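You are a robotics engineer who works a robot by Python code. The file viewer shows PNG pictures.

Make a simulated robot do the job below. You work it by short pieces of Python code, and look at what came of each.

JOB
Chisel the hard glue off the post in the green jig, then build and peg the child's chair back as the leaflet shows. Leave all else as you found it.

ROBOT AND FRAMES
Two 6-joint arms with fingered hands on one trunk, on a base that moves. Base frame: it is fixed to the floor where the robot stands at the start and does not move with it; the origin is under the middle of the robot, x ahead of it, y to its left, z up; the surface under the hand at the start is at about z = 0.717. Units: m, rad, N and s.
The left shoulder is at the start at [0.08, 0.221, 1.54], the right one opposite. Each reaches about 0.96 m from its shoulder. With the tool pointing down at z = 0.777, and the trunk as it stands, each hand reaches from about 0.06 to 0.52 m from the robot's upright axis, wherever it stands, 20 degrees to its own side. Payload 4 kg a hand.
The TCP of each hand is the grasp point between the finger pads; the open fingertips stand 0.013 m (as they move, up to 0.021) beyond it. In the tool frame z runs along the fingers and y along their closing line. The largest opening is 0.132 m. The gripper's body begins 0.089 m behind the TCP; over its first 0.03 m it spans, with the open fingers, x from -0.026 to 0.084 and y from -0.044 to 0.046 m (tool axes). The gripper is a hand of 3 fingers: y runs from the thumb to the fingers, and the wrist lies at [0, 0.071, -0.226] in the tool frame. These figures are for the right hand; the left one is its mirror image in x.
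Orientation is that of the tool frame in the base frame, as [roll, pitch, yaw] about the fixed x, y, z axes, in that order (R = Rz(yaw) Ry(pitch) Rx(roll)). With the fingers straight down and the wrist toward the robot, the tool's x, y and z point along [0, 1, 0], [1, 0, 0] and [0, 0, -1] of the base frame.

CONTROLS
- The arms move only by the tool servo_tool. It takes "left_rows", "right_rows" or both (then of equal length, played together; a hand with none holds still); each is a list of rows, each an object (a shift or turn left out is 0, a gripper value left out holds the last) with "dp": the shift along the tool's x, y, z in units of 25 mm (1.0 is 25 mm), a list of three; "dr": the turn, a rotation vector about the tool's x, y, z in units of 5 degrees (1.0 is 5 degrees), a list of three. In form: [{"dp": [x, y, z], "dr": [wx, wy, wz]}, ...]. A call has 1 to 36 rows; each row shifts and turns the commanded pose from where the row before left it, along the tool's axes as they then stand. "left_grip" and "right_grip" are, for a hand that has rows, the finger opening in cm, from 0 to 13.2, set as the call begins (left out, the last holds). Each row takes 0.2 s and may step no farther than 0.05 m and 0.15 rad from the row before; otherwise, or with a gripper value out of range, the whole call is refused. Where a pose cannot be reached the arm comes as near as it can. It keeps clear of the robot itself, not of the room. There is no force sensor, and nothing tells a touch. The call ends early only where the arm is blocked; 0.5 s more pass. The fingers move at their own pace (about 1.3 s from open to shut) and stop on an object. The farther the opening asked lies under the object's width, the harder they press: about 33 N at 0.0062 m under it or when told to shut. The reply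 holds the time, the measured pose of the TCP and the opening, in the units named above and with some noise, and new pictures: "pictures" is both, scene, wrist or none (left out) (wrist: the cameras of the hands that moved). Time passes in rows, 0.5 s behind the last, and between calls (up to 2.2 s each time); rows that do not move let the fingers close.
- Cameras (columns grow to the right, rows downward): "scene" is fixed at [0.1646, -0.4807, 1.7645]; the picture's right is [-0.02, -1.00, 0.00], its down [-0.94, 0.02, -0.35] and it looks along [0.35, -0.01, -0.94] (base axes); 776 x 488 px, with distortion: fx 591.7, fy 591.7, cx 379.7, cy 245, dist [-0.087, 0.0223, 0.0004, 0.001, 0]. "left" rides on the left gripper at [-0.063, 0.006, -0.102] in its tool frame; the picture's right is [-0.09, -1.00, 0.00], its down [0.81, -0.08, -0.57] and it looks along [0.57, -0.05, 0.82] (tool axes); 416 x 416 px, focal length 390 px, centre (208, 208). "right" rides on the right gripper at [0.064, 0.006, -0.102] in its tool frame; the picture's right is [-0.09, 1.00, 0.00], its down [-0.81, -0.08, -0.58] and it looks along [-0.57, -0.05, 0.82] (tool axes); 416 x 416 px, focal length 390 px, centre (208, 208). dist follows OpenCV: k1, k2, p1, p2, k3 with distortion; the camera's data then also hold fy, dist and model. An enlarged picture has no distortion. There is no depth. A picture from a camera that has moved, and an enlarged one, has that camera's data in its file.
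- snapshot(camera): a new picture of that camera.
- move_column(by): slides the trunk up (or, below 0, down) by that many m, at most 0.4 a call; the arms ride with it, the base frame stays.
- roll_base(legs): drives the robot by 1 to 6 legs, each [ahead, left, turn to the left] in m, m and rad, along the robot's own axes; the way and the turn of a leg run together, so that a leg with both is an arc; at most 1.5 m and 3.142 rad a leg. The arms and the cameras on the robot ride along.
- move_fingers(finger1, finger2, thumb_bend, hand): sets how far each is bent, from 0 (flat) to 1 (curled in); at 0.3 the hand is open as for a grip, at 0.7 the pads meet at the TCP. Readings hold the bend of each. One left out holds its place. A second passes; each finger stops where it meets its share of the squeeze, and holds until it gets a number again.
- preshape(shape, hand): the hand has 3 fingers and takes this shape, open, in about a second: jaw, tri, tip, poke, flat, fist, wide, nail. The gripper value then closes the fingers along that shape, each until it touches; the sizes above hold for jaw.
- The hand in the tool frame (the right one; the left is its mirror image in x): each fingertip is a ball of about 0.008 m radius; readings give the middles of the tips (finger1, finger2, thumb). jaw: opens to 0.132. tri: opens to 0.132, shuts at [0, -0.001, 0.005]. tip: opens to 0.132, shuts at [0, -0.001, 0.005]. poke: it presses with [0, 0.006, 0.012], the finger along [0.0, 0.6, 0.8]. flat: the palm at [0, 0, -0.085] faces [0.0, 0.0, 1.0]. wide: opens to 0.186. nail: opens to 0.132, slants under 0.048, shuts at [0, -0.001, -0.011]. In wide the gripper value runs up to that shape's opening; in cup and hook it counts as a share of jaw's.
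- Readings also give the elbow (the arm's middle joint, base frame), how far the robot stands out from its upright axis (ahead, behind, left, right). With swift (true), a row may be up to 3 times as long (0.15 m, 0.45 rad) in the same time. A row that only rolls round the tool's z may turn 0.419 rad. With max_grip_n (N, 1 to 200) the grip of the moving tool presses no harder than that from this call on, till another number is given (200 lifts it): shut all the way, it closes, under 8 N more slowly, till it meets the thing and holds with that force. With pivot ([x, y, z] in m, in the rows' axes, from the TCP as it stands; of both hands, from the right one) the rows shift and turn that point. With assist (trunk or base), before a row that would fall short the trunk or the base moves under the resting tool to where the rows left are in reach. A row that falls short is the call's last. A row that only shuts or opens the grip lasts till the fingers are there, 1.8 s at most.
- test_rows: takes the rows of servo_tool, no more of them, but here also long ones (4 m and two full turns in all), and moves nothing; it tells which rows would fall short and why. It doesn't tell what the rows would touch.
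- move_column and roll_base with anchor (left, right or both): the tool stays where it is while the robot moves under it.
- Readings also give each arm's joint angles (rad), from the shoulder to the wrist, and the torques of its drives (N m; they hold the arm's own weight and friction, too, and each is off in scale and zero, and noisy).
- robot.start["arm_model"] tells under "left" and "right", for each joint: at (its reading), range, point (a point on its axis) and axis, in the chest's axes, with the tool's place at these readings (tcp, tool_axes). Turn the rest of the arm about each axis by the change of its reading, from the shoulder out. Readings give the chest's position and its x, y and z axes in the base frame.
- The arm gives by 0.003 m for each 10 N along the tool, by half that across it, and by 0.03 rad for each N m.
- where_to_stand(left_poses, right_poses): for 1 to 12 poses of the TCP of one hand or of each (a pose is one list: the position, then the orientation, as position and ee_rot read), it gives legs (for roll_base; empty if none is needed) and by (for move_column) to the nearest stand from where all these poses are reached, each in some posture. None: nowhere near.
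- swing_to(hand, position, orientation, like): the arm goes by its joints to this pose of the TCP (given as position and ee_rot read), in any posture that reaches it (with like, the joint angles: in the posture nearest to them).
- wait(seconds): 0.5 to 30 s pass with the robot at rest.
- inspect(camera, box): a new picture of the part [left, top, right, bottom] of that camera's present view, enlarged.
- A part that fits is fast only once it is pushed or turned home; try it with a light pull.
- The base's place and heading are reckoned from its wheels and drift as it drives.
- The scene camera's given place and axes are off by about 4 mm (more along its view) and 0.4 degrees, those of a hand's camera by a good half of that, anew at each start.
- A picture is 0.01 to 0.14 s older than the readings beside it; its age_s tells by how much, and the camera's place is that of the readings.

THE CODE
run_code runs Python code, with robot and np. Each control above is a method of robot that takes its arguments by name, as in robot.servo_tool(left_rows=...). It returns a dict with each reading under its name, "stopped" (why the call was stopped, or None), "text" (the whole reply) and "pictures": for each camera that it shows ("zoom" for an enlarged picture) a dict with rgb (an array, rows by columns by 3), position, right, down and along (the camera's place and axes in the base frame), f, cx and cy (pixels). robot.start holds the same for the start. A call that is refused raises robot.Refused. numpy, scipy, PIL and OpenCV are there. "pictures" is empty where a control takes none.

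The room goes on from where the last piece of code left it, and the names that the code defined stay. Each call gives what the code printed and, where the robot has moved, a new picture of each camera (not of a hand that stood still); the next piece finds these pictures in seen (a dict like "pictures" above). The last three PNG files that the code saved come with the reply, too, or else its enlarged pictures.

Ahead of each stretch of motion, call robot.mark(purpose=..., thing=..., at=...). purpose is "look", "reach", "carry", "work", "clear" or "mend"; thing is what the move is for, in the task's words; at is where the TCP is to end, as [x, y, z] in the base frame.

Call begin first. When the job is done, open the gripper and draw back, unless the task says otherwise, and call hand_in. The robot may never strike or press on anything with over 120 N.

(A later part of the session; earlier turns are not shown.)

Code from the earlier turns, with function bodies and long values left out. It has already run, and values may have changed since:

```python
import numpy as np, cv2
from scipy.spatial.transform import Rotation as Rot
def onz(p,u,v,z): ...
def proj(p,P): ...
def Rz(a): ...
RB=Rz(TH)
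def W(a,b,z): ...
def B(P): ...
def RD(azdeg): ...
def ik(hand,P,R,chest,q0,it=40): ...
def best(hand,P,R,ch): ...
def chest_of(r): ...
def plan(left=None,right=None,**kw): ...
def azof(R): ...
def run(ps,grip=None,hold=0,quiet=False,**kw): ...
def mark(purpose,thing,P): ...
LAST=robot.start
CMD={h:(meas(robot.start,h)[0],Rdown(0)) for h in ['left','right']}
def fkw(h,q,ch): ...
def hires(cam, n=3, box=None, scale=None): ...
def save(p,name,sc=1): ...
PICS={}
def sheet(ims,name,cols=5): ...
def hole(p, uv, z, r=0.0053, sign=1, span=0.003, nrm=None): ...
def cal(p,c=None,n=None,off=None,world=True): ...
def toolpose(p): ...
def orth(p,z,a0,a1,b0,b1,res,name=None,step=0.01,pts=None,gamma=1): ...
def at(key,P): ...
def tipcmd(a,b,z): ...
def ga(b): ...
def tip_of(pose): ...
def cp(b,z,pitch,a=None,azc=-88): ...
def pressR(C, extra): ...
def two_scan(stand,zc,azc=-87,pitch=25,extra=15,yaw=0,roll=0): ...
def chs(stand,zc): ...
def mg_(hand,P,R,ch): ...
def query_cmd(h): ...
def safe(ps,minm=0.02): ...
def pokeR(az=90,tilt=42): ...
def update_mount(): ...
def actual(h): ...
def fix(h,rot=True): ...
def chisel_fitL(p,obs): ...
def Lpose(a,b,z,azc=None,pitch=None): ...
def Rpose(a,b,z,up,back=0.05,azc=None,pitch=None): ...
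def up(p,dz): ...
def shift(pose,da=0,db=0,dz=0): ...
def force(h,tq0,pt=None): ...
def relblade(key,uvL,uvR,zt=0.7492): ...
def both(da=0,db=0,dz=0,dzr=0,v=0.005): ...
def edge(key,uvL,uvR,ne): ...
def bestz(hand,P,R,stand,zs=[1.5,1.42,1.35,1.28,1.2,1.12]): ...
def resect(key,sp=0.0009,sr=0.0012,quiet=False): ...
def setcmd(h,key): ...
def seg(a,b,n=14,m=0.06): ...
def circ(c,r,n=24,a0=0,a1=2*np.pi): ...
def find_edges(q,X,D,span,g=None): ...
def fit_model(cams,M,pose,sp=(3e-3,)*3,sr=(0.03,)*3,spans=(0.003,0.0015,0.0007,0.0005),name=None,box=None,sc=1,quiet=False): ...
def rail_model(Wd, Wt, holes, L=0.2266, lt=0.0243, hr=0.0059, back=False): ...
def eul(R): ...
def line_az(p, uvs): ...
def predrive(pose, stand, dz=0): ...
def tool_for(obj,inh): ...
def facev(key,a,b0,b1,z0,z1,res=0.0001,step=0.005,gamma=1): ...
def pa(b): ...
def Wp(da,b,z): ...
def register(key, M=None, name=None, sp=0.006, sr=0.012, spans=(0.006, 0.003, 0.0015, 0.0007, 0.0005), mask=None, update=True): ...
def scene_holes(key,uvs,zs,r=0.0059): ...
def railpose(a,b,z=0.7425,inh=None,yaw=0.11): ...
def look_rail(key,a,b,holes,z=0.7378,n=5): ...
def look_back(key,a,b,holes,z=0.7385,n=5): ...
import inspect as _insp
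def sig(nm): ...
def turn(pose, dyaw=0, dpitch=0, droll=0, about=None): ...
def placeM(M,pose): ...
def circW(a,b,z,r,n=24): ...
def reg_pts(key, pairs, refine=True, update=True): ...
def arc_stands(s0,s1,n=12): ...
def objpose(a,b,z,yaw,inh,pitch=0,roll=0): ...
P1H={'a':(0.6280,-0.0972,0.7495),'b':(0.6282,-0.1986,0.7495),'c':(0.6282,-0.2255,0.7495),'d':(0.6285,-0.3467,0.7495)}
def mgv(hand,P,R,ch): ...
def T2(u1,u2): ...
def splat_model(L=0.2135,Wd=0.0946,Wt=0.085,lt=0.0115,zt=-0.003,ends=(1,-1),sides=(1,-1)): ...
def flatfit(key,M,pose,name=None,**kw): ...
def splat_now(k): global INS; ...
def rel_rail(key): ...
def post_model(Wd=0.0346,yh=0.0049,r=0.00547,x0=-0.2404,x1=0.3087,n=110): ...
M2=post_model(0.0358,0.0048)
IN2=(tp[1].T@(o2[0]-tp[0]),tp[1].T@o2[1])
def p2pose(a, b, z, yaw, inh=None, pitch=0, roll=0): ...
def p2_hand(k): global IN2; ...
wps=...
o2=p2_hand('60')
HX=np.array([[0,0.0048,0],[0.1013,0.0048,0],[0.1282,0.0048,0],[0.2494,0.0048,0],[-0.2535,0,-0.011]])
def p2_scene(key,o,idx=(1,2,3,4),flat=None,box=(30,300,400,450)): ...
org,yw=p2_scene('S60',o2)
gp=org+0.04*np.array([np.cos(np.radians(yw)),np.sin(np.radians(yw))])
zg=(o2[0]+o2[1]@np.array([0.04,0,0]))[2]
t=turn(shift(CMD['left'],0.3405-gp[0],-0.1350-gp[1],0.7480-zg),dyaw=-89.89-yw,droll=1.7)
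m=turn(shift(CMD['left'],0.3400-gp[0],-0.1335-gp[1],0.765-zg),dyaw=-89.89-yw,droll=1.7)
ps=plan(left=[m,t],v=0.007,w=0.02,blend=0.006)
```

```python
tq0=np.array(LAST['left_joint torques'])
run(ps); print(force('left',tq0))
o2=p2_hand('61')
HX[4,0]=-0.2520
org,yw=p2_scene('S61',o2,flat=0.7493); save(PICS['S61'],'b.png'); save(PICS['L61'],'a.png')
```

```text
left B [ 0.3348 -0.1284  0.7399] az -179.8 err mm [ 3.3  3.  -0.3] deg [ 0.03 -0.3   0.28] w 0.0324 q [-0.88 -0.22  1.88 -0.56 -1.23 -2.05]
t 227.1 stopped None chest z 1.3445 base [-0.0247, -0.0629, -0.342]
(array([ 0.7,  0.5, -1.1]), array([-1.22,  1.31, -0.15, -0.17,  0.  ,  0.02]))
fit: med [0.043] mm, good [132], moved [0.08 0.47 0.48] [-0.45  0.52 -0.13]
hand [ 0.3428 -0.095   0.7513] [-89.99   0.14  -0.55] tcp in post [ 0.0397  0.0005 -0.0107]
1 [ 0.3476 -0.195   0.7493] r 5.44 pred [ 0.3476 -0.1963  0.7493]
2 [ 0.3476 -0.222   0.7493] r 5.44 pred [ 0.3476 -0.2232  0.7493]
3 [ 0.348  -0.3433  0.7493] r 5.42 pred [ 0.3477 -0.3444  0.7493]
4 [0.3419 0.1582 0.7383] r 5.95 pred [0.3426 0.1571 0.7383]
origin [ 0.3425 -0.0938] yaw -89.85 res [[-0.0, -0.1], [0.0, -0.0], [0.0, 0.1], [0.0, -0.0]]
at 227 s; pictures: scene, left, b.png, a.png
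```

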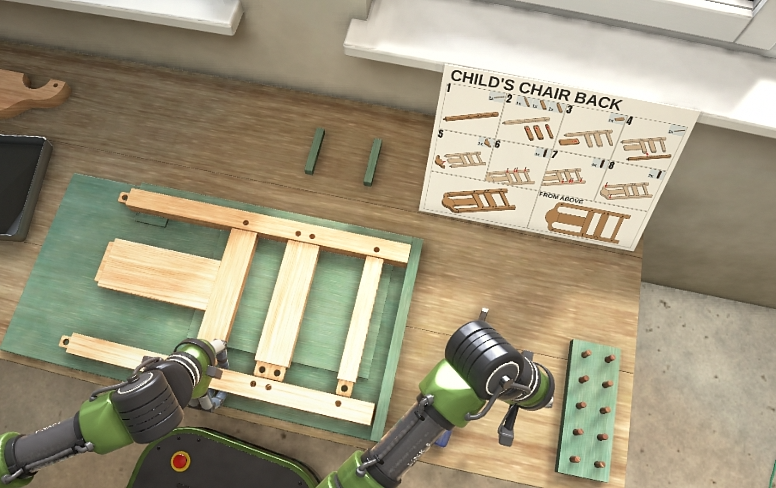

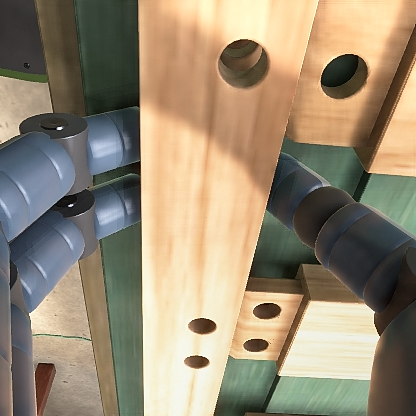

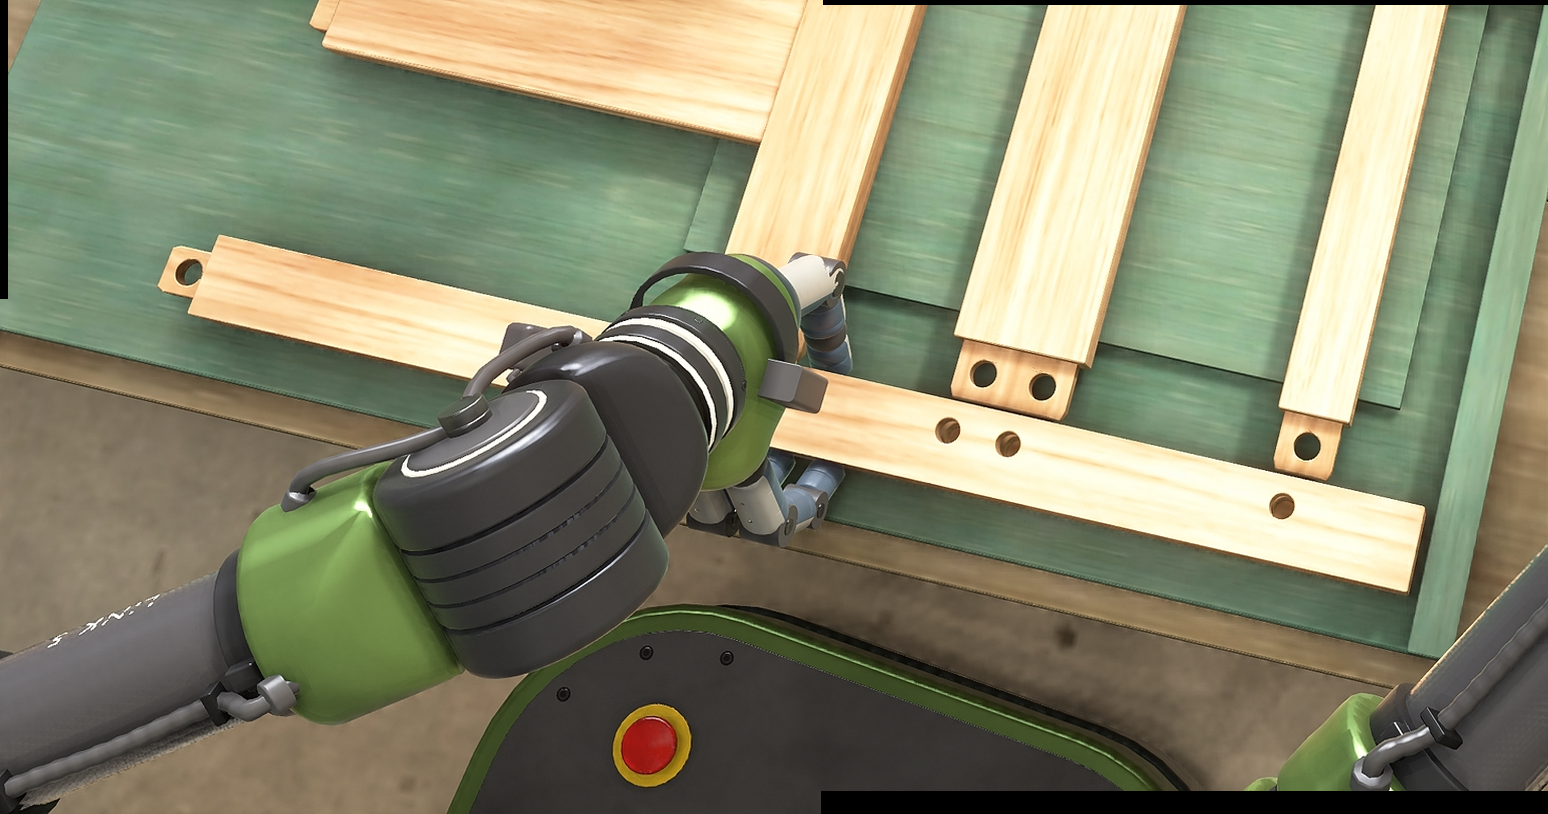

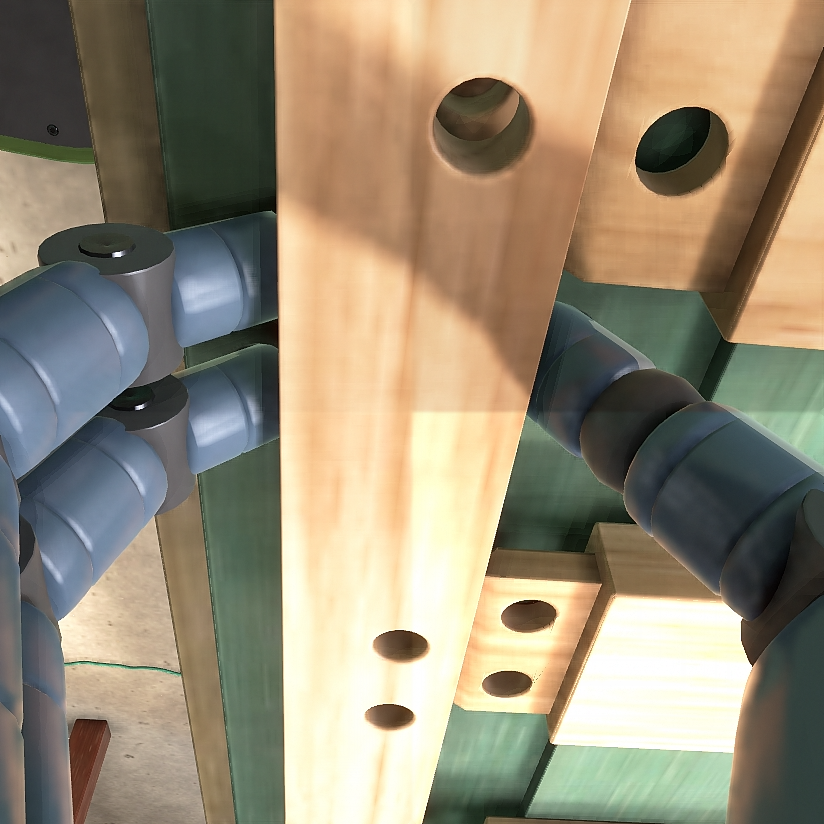

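```python
t=turn(shift(CMD['left'],0.002,-0.0047,-0.0025),dyaw=-0.03,dpitch=0.0)
ps=plan(left=[t],v=0.003); safe(ps); run(ps); print(force('left',tq0))
o2=p2_hand('62')
org,yw=p2_scene('S62',o2,flat=0.7493); save(PICS['S62'],'b.png'); save(PICS['L62'],'a.png')
MT=np.vstack([circW(0.375,-0.0994,0.7385,0.0059),circW(0.3752,-0.2008,0.7385,0.0059),circW(0.3753,-0.2277,0.7385,0.0059)])
c0=W(0.375,-0.15,0.7385); MT0=MT.copy(); MT0[:,:3]-=c0
ot=fit_model(cal('L62'),MT0,(c0,np.eye(3)),sr=(0.003,0.003,0.01)); print('tenons seem moved by',B(ot[0]-c0))
```

```text
left rows 4 err 0.0000 margin (0.7, 2, 0) dq 0.01 elbow z 0.97 q [-0.89 -0.19  1.85 -0.56 -1.23 -2.05]
left B [ 0.336  -0.1328  0.7395] az -179.8 err mm [2.6 3.3 1.8] deg [ 0.03 -0.3   0.31] w 0.0327 q [-0.88 -0.2   1.87 -0.56 -1.23 -2.05]
t 228.3 stopped None chest z 1.3446 base [-0.0247, -0.0629, -0.342]
(array([-0.5,  1.9,  3.9]), array([-0.49,  0.71, -1.49,  0.33,  0.15,  0.09]))
fit: med [0.044] mm, good [127], moved [-0.14  0.2   0.26] [-0.38 -0.08 -0.09]
hand [ 0.3452 -0.0988  0.7497] [-90.08   0.12  -0.98] tcp in post [ 0.0398  0.0005 -0.011 ]
1 [ 0.3496 -0.1996  0.7493] r 5.45 pred [ 0.3498 -0.2001  0.7493]
2 [ 0.3496 -0.2265  0.7493] r 5.43 pred [ 0.3498 -0.227   0.7493]
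3 [ 0.3497 -0.3477  0.7493] r 5.41 pred [ 0.3496 -0.3482  0.7493]
4 [0.3443 0.1536 0.7383] r 5.95 pred [0.3453 0.1532 0.7383]
origin [ 0.3446 -0.0983] yaw -89.93 res [[-0.0, -0.0], [0.0, -0.0], [0.0, -0.0], [0.0, 0.1]]
fit: med [0.031] mm, good [71], moved [ 0.31 -0.22 -0.52] [ 0.21 -0.09 -0.08]
tenons seem moved by [ 0.0004 -0.0001 -0.0005]
at 228 s; pictures: scene, left, b.png, a.png
```

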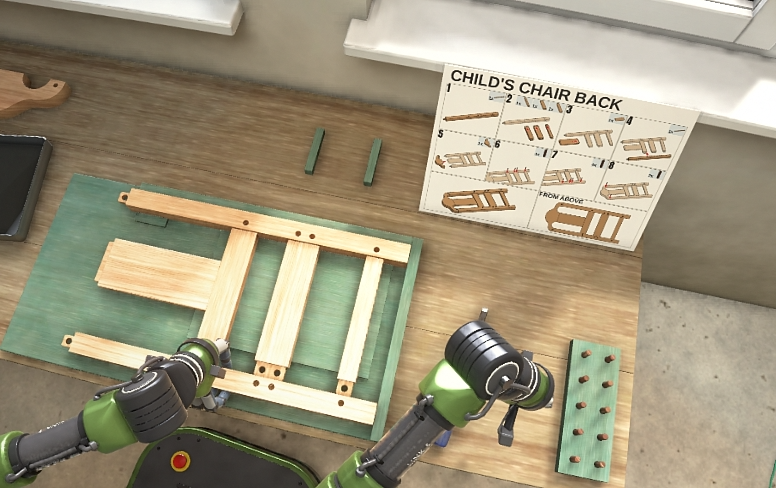

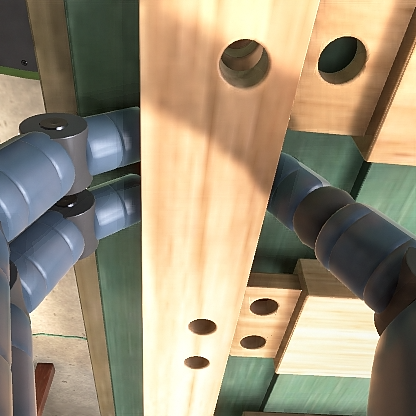

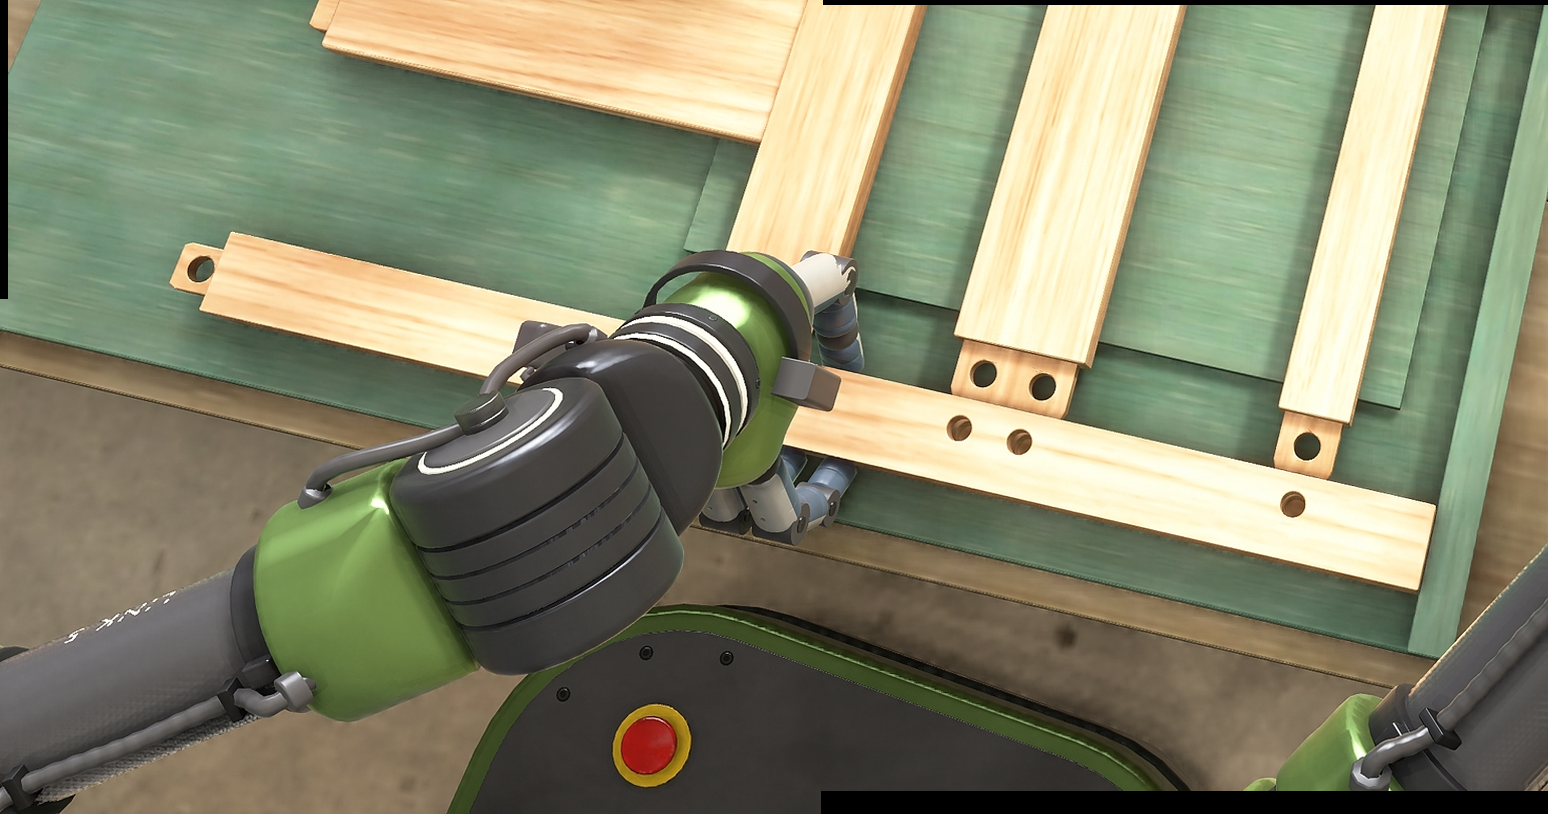

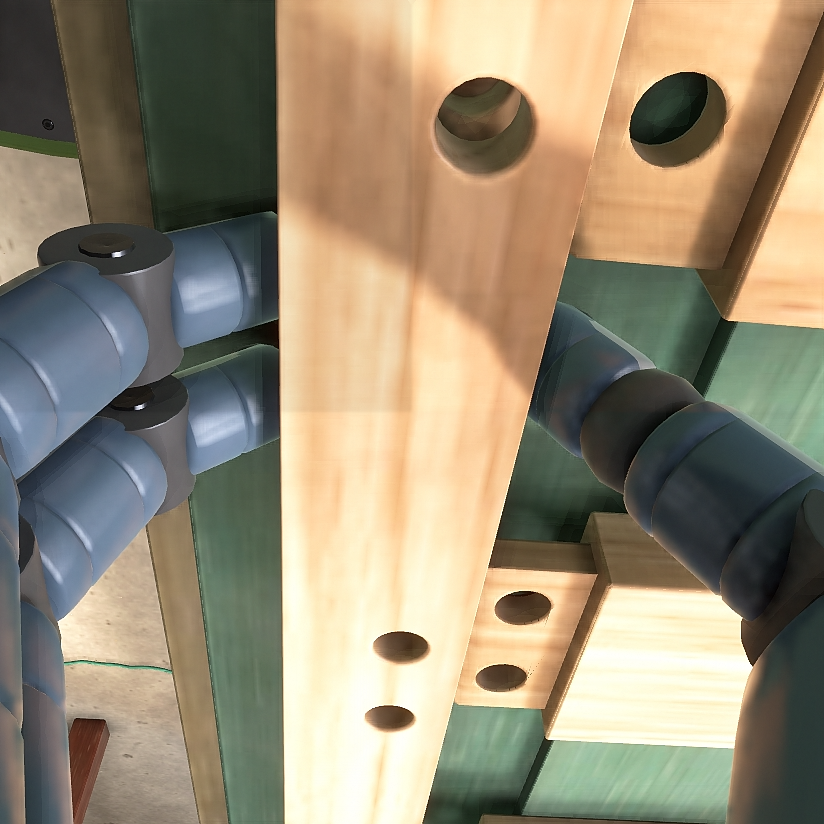

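```python
tq0=np.array(LAST['left_joint torques'])
t=shift(CMD['left'],0.010,0.0,0.0)
mark('work','second post',shift(t,0.019)[0])
ps=plan(left=[t],v=0.003); safe(ps); run(ps); F=force('left',tq0); print(F)
o2=p2_hand('63')
org,yw=p2_scene('S63',o2,flat=0.7493); save(PICS['S63'],'b.png'); save(PICS['L63'],'a.png')
```

```text
left rows 5 err 0.0000 margin (0.72, 2, 1) dq 0.02 elbow z 0.97 q [-0.86 -0.18  1.84 -0.55 -1.21 -2.08]
left B [ 0.3455 -0.1331  0.7394] az 179.9 err mm [2.  3.  1.7] deg [ 0.08 -0.18  0.01] w 0.0329 q [-0.85 -0.19  1.86 -0.55 -1.21 -2.08]
t 229.7 stopped None chest z 1.3445 base [-0.0248, -0.0629, -0.342]
(array([-3.1,  0.9,  2.6]), array([ 0.89,  1.03, -0.51, -0.26,  0.21,  0.17]))
fit: med [0.039] mm, good [125], moved [-0.13  0.56  0.46] [ 0.03  0.11 -0.94]
hand [ 0.3541 -0.0976  0.7504] [-91.29   0.12  -0.96] tcp in post [ 0.04    0.0006 -0.0114]
1 [ 0.3568 -0.1995  0.7493] r 5.43 pred [ 0.3566 -0.199   0.7493]
2 [ 0.3562 -0.2264  0.7493] r 5.44 pred [ 0.356  -0.2259  0.7493]
3 [ 0.354  -0.3476  0.7493] r 5.41 pred [ 0.3533 -0.3471  0.7493]
4 [0.3585 0.1537 0.7383] r 5.97 pred [0.3596 0.1543 0.7383]
origin [ 0.3538 -0.0982] yaw -91.07 res [[-0.1, -0.1], [0.0, -0.0], [0.0, -0.0], [0.0, 0.1]]
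at 230 s; pictures: scene, left, b.png, a.png
```

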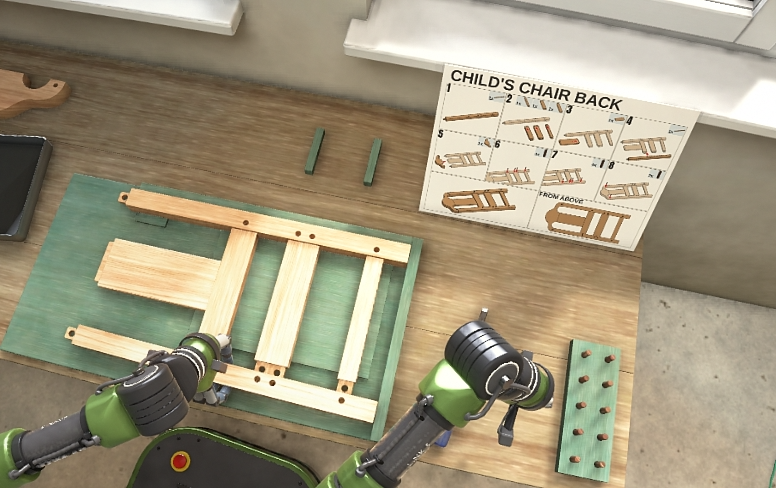

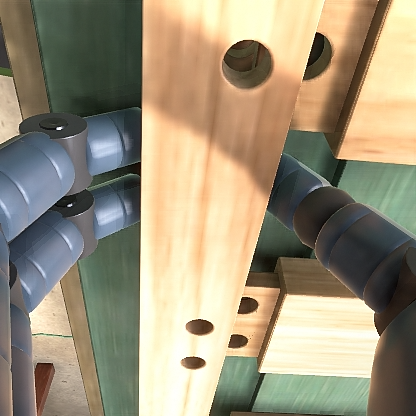

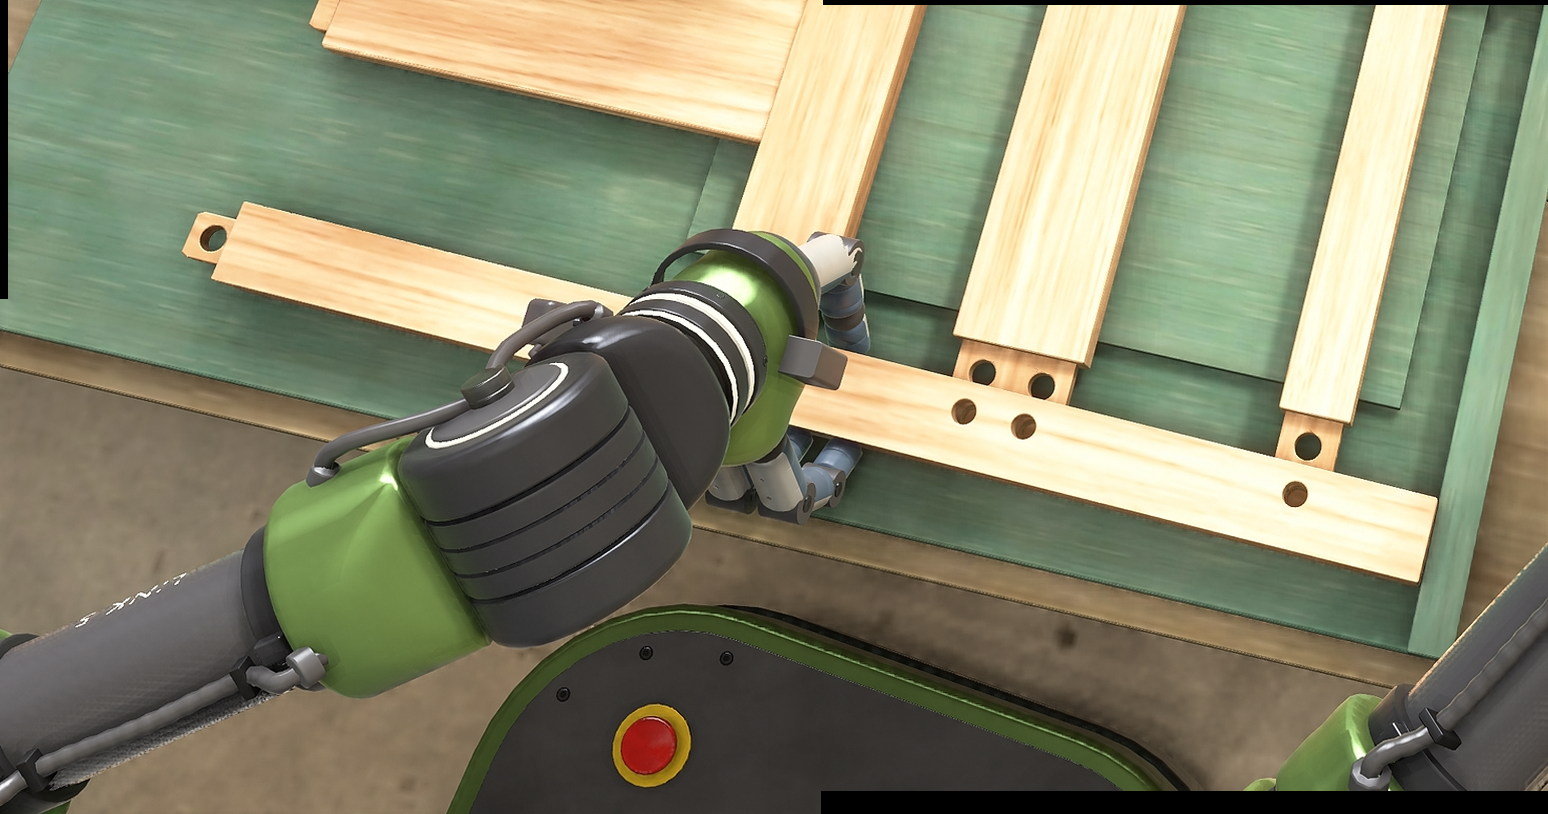

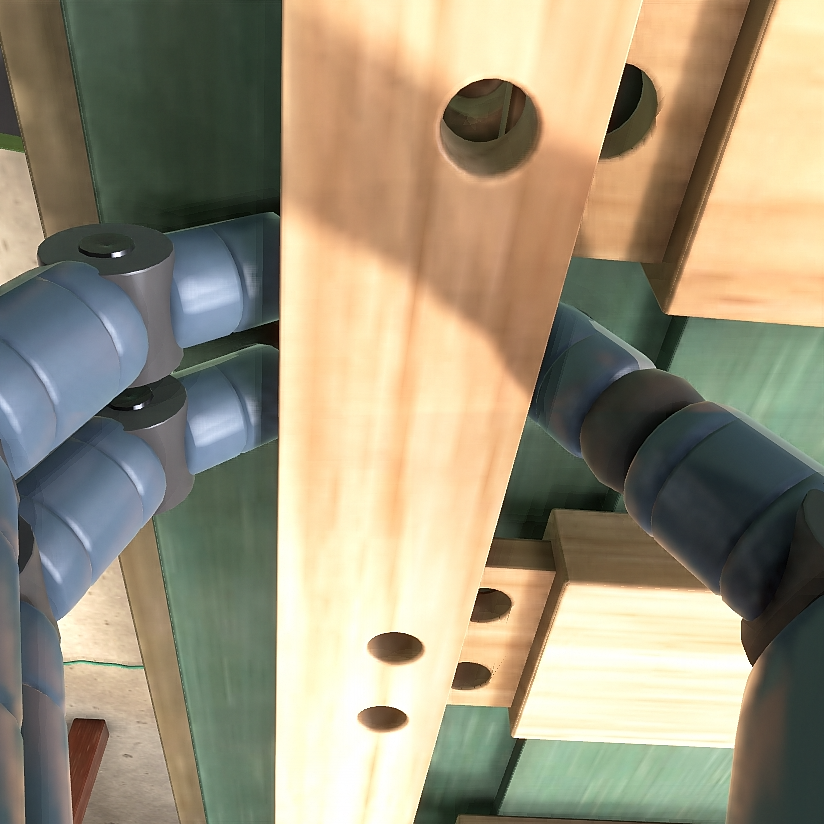

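```python
t=turn(shift(CMD['left'],0.011,0.001,0.0003),dyaw=1.3)
ps=plan(left=[t],v=0.003); safe(ps); run(ps); F=force('left',tq0); print(F)
o2=p2_hand('64')
org,yw=p2_scene('S64',o2,flat=0.7493); save(PICS['S64'],'b.png'); save(PICS['L64'],'a.png')
```

```text
left rows 6 err 0.0000 margin (0.73, 2, 0) dq 0.02 elbow z 0.97 q [-0.83 -0.16  1.82 -0.55 -1.21 -2.08]
left B [ 0.3572 -0.133   0.7389] az -178.8 err mm [2.7 2.1 0.9] deg [ 0.14 -0.07 -0.04] w 0.0329 q [-0.83 -0.17  1.84 -0.55 -1.21 -2.09]
t 231.5 stopped None chest z 1.343 base [-0.0247, -0.063, -0.342]
(array([ 0.2, -2.5, -0.7]), array([ 0.28, -0.31, -0.57, -0.55, -0.65, -0.11]))
fit: med [0.038] mm, good [128], moved [ 0.08  0.73 -0.01] [ 0.15  0.02 -0.72]
hand [ 0.3662 -0.0994  0.7501] [-90.72   0.02  -0.96] tcp in post [ 0.0399  0.0003 -0.0113]
1 [ 0.3695 -0.1993  0.7493] r 5.44 pred [ 0.3698 -0.2008  0.7493]
2 [ 0.3692 -0.2262  0.7493] r 5.41 pred [ 0.3694 -0.2277  0.7493]
3 [ 0.3678 -0.3474  0.7493] r 5.42 pred [ 0.3679 -0.3489  0.7493]
4 [0.3685 0.1539 0.7383] r 5.94 pred [0.3692 0.1526 0.7383]
origin [ 0.3658 -0.098 ] yaw -90.63 res [[-0.1, -0.1], [-0.0, -0.0], [0.1, -0.0], [0.0, 0.1]]
at 232 s; pictures: scene, left, b.png, a.png
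```

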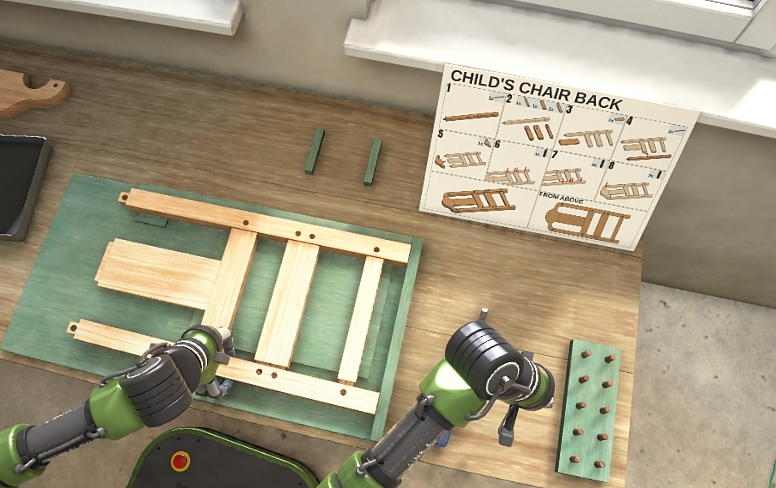

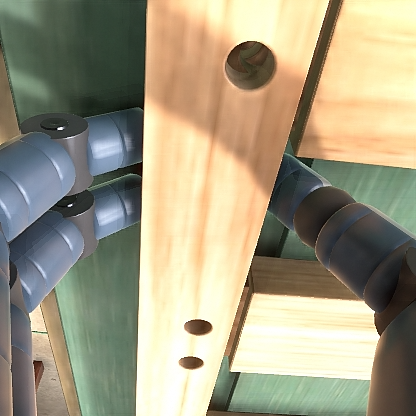

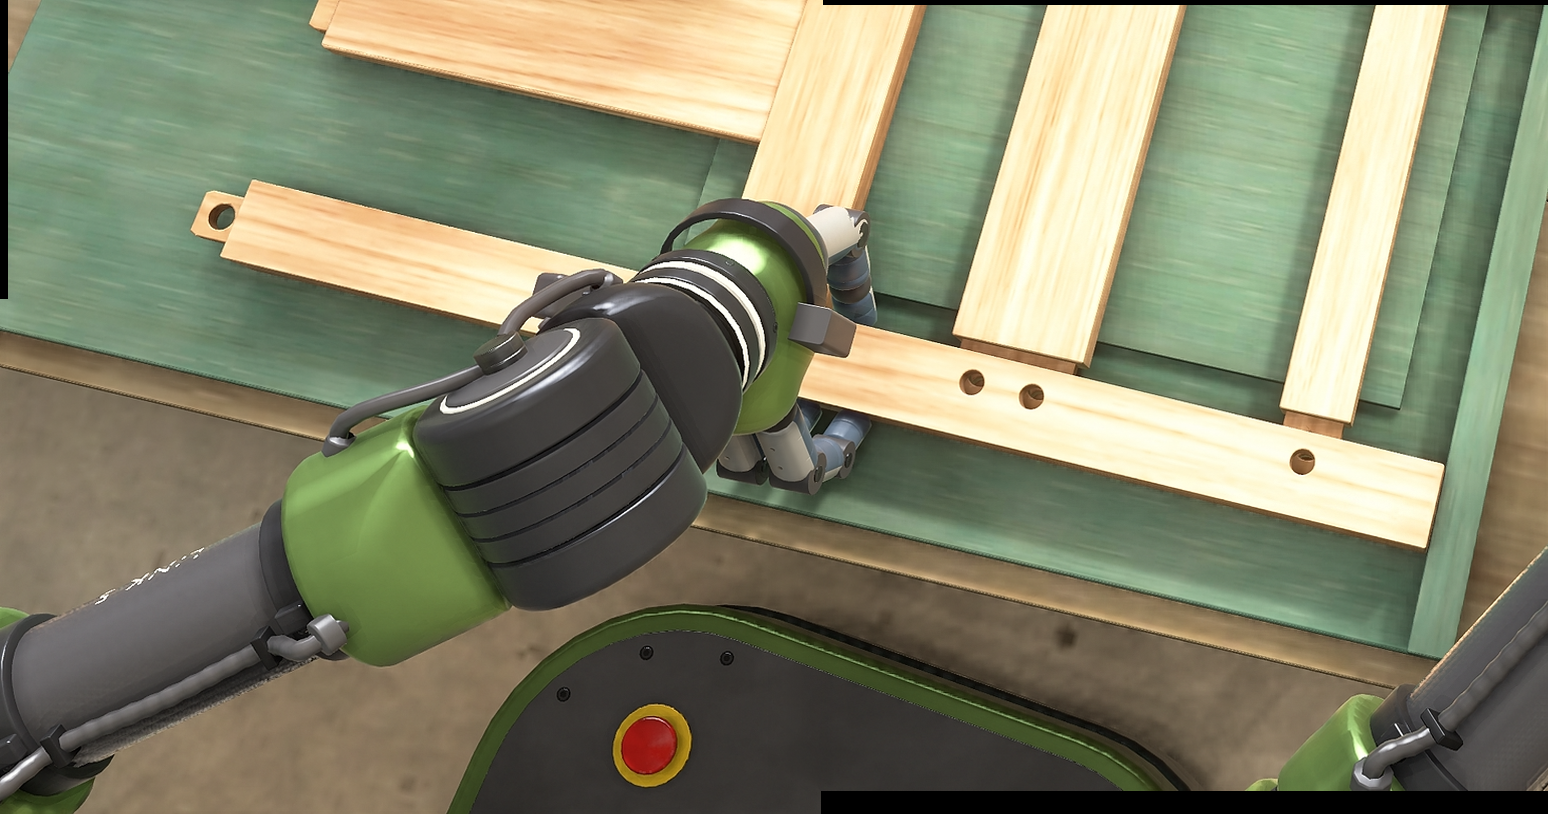

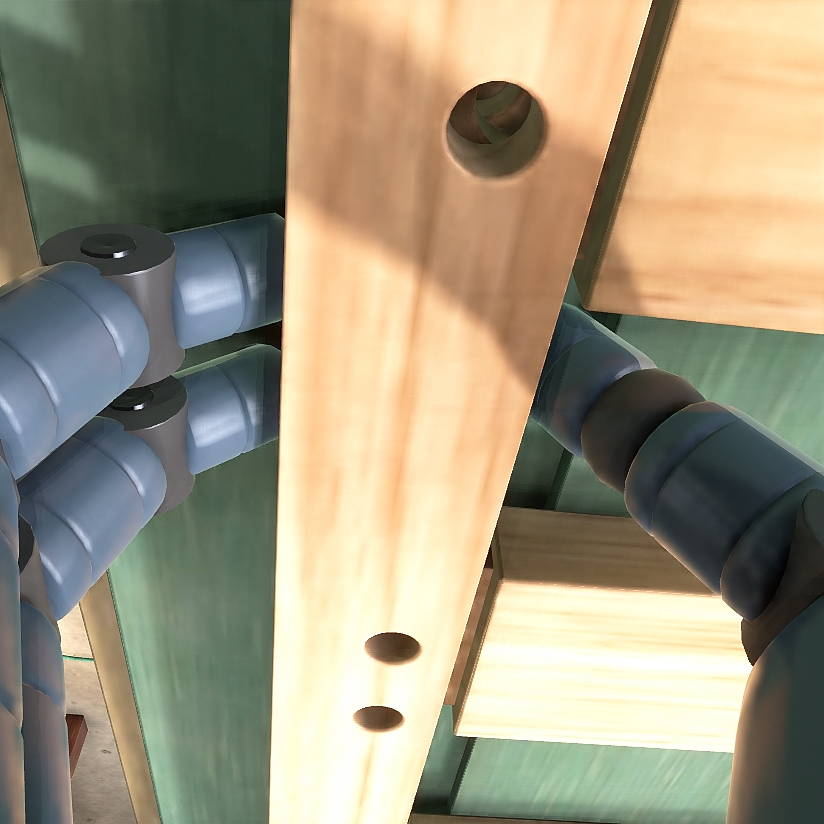

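```python
t=turn(shift(CMD['left'],0.0105,0.0,0.0),dyaw=0.6)
ps=plan(left=[t],v=0.003); safe(ps); run(ps); F=force('left',tq0); print(F)
o2=p2_hand('65')
org,yw=p2_scene('S65',o2,flat=0.7493,box=(30,170,420,450)); save(PICS['S65'],'b.png'); save(PICS['L65'],'a.png')
Hp=scene_holes('S65',at('S65',np.array([W(*P1H[k]) for k in 'abcd']+[W(0.633,0.157,0.7385)])),[0.7495]*4+[0.7385],r=0.0056)
```

```text
left rows 6 err 0.0000 margin (0.74, 2, 0) dq 0.02 elbow z 0.97 q [-0.81 -0.14  1.81 -0.54 -1.21 -2.1 ]
left B [ 0.3634 -0.132   0.7375] az -178.1 err mm [-1.5  3.1 -0.5] deg [0.13 0.23 0.08] w 0.0327 q [-0.8  -0.15  1.82 -0.54 -1.21 -2.1 ]
t 232.9 stopped None chest z 1.3439 base [-0.0249, -0.0629, -0.342]
(array([-11.6,  -1.3,   1.3]), array([ 3.79,  3.96,  0.76, -2.08,  0.95, -0.04]))
fit: med [0.048] mm, good [129], moved [ 0.02 -1.8  -0.11] [ 0.63 -0.12  0.15]
hand [ 0.3708 -0.0987  0.7504] [-89.99   0.06  -0.74] tcp in post [ 0.0399  0.0019 -0.0113]
1 [ 0.3751 -0.1986  0.7493] r 5.43 pred [ 0.3757 -0.2     0.7493]
2 [ 0.3752 -0.2256  0.7493] r 5.41 pred [ 0.3757 -0.2269  0.7493]
3 [ 0.3754 -0.3468  0.7493] r 5.41 pred [ 0.3757 -0.3481  0.7493]
4 [0.3697 0.1546 0.7383] r 5.95 pred [0.3707 0.1533 0.7383]
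origin [ 0.3701 -0.0974] yaw -89.89 res [[-0.0, -0.0], [-0.0, -0.0], [0.0, 0.0], [0.0, 0.0]]
[ 0.628  -0.0974  0.7495] r 5.47 e 0.07
[ 0.6283 -0.1986  0.7495] r 5.46 e 0.06
[ 0.6283 -0.2256  0.7495] r 5.46 e 0.05
[ 0.6286 -0.3468  0.7495] r 5.44 e 0.07
[0.6322 0.1547 0.7385] r 5.95 e 0.05
at 233 s; pictures: scene, left, a.png
```

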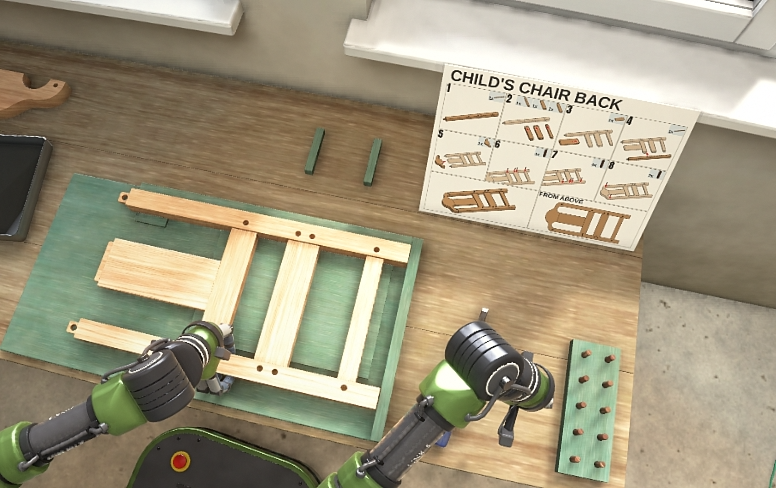

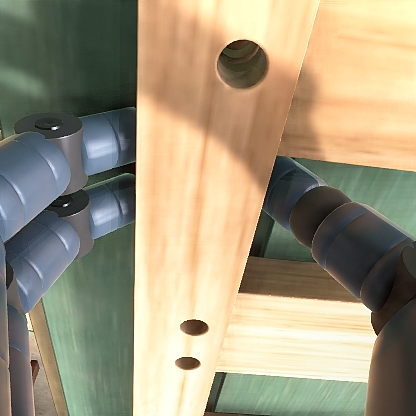

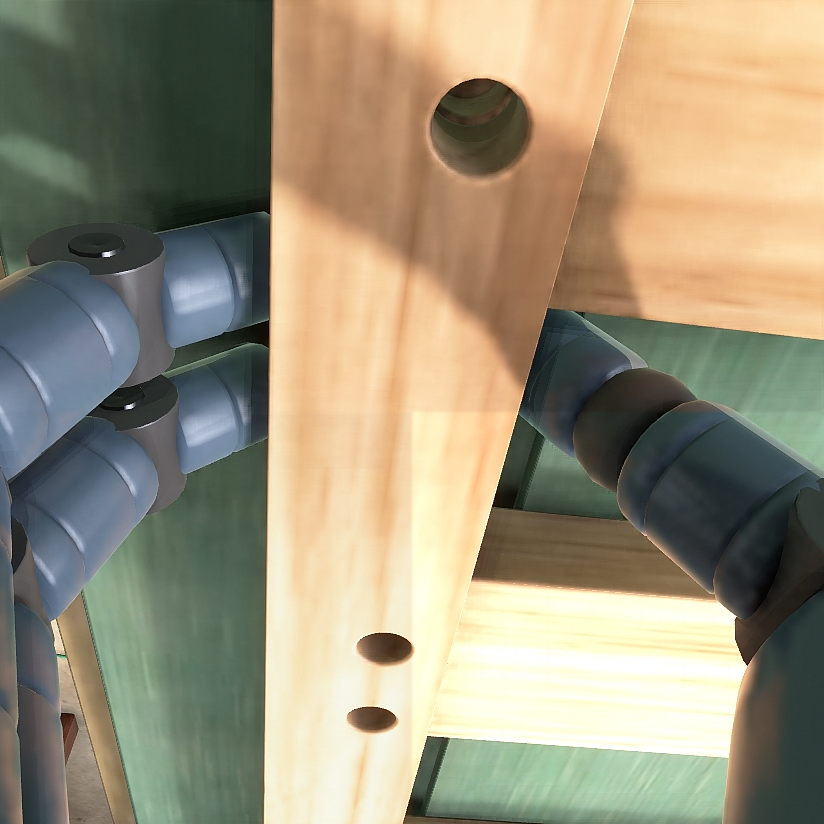

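```python
for k in PICS:
    try:
        q=cal(k); uv=proj(q,np.array([W(0.82,0.536,0.737)]))[0]; d=(W(0.82,0.536,0.737)-q['position'])@q['along']
        h,w=q['rgb'].shape[:2]
        if d>0 and 0<uv[0]<w and 0<uv[1]<h: print(k,uv.round(),B(q['position']).round(3),q['rgb'].shape)
    except Exception as e: pass
```

```text
S0 [  2. 259.] [ 0.271 -0.432  1.762] (1440, 2299, 3)
L1 [125.  38.] [0.168 0.466 1.142] (1236, 1236, 3)
S1 [  2. 259.] [ 0.271 -0.432  1.762] (1440, 2299, 3)
L10 [476. 490.] [0.303 0.4   1.162] (824, 796, 3)
S10 [  3. 337.] [ 0.271 -0.432  1.762] (1872, 2988, 3)
at 233 s; pictures: none, as the robot has not moved
```

```python
I1=orth('L10',0.7375,0.72,0.90,0.36,0.72,0.0003,step=0.02)
PICS['S66']=hires('scene',5,box=(0,55,110,250))
I2=orth('S66',0.7375,0.72,0.90,0.36,0.72,0.0003,step=0.02)
sheet([I1,I2],'a.png',1); save(PICS['L10'],'b.png')
```

```text
at 233 s; pictures: a.png, b.png
```

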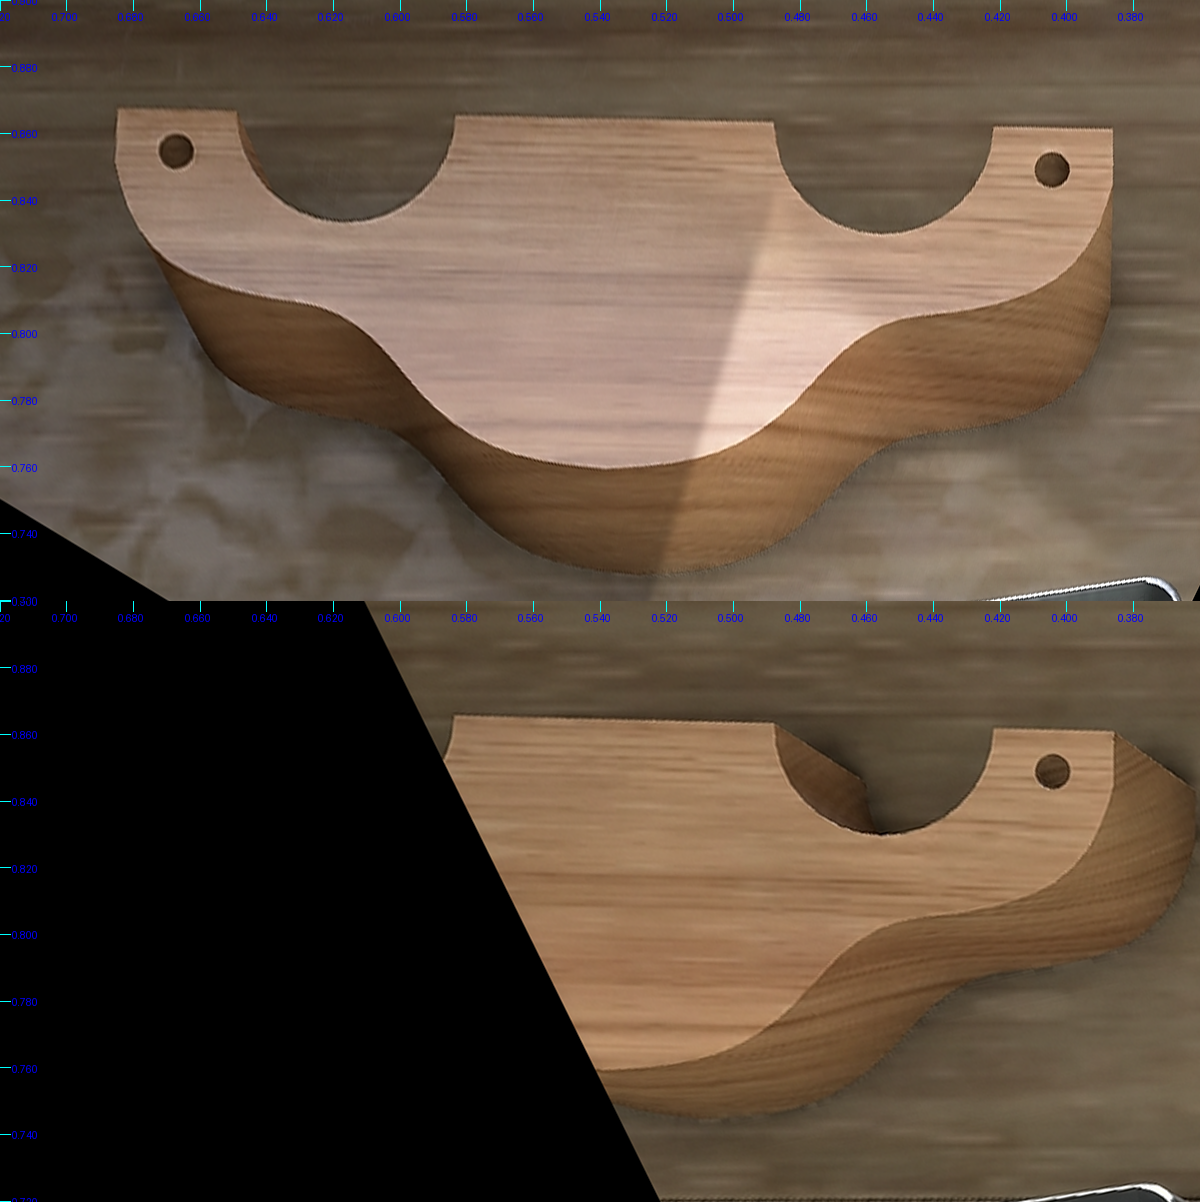

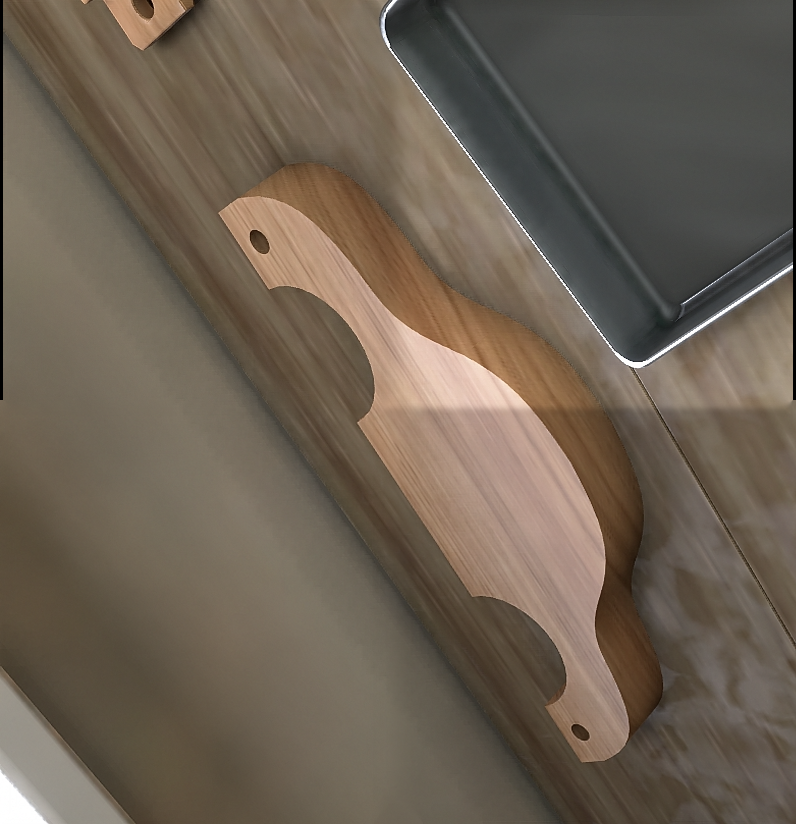

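```python
Rt=RB@Rot.from_euler('x',-10,degrees=True).as_matrix()@RB.T@RD(90)
print((RB.T@Rt).round(2))
for zc in (1.344,):
  for b0 in (0.05,0.12,0.2,0.28):
    for hd in (-15,-25,-35,-45,-55):
        ch=chs((0,b0,hd),zc)
        print(zc,b0,hd,'pick',[mg_('left',W(0.812,0.5365,z),RD(178.8),ch) for z in (0.727,0.79)],'place',[mg_('left',W(0.501,0.2335,z),RD(90),ch) for z in (0.79,0.739)],'push',mg_('left',W(0.501,0.19,0.752),Rt,ch))
```

```text
[[-1.   -0.    0.  ]
 [-0.    0.98 -0.17]
 [ 0.   -0.17 -0.98]]
1.344 0.05 -15 pick ['    --    ', '    --    '] place ['0.14(+1.6)', '0.25(+1.5)'] push 0.26(+1.5)
1.344 0.05 -25 pick ['    --    ', '    --    '] place ['0.07(+1.5)', '0.19(+1.4)'] push 0.18(+1.5)
1.344 0.05 -35 pick ['    --    ', '    --    '] place ['0.00(+1.4)', '0.12(+1.3)'] push 0.10(+1.4)
1.344 0.05 -45 pick ['    --    ', '    --    '] place ['    --    ', '0.04(+1.2)'] push 0.01(+1.3)
1.344 0.05 -55 pick ['    --    ', '    --    '] place ['    --    ', '    --    '] push     --    
1.344 0.12 -15 pick ['    --    ', '    --    '] place ['0.26(+1.7)', '0.37(+1.7)'] push 0.40(+1.7)
1.344 0.12 -25 pick ['    --    ', '0.49(+2.5)'] place ['0.21(+1.7)', '0.32(+1.6)'] push 0.34(+1.6)
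1.344 0.12 -35 pick ['    --    ', '0.54(+2.5)'] place ['0.14(+1.6)', '0.25(+1.5)'] push 0.26(+1.5)
1.344 0.12 -45 pick ['    --    ', '0.54(+2.4)'] place ['0.06(+1.5)', '0.17(+1.4)'] push 0.17(+1.5)
1.344 0.12 -55 pick ['    --    ', '0.30(+2.3)'] place ['    --    ', '0.09(+1.3)'] push 0.06(+1.4)
1.344 0.2 -15 pick ['    --    ', '0.24(+2.8)'] place ['0.39(+1.9)', '0.51(+1.8)'] push 0.57(+1.8)
1.344 0.2 -25 pick ['0.41(+2.6)', '0.28(+2.7)'] place ['0.36(+1.9)', '0.47(+1.8)'] push 0.52(+1.8)
1.344 0.2 -35 pick ['0.45(+2.5)', '0.34(+2.7)'] place ['0.31(+1.8)', '0.42(+1.7)'] push 0.46(+1.7)
1.344 0.2 -45 pick ['0.54(+2.5)', '0.42(+2.6)'] place ['0.24(+1.7)', '0.35(+1.6)'] push 0.38(+1.6)
1.344 0.2 -55 pick ['0.41(+2.4)', '0.41(+2.5)'] place ['0.15(+1.6)', '0.26(+1.5)'] push 0.27(+1.5)
1.344 0.28 -15 pick ['    --    ', '0.04(+3.0)'] place ['0.52(+2.1)', '0.64(+2.0)'] push 0.71(+1.9)
1.344 0.28 -25 pick ['0.15(+2.8)', '0.10(+2.9)'] place ['0.49(+2.0)', '0.61(+1.9)'] push 0.68(+1.9)
1.344 0.28 -35 pick ['0.23(+2.8)', '0.17(+2.8)'] place ['0.45(+2.0)', '0.57(+1.9)'] push 0.64(+1.9)
1.344 0.28 -45 pick ['0.31(+2.7)', '0.24(+2.8)'] place ['0.40(+1.9)', '0.52(+1.8)'] push 0.58(+1.8)
1.344 0.28 -55 pick ['0.41(+2.6)', '0.33(+2.7)'] place ['0.33(+1.8)', '0.45(+1.7)'] push 0.50(+1.7)
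at 233 s; pictures: none, as the robot has not moved
```

```python
S3=(0,0.21,-40)
ch=chest_of(LAST); q0=np.array(LAST['left_joint angles'])
c=turn(shift(CMD['left'],-0.0035,-0.001,0.001),dyaw=-1.0)
lift=up(c,0.05); ql=ik('left',*lift,ch,q0)[0]
wl=predrive((W(0.56,0.30,0.83),RD(105)),S3); print(B(wl[0]),azof(wl[1]))
bs=best('left',*wl,ch); print(bs, ql)
qe=bs[0][0]
def fk_(h,q): return fkw(h,q,ch)
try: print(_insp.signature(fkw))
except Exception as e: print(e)
qm=(ql+qe)/2
for dq in ([0,0,0,0,0,0,0],[0,0.1,0,0.0,0,-0.2,0],[0,0.15,0,-0.05,-0.1,-0.3,0]):
    P,R=fkw('left',qm+np.array(dq),ch); print(dq,B(P),np.degrees(np.arccos(-R[2,2])),(qm+dq).round(2))
```

```text
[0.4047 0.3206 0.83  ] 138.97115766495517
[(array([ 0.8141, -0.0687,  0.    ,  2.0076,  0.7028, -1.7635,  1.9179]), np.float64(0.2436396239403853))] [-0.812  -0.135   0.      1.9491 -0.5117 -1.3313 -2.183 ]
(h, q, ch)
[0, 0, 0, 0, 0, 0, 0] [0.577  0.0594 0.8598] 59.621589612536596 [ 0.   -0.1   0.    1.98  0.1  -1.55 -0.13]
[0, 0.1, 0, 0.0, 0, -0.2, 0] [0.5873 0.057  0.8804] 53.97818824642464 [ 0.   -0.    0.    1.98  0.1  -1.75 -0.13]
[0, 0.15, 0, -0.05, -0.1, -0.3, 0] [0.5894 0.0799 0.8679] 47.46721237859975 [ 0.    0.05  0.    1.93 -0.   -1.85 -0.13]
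at 233 s; pictures: none, as the robot has not moved
```

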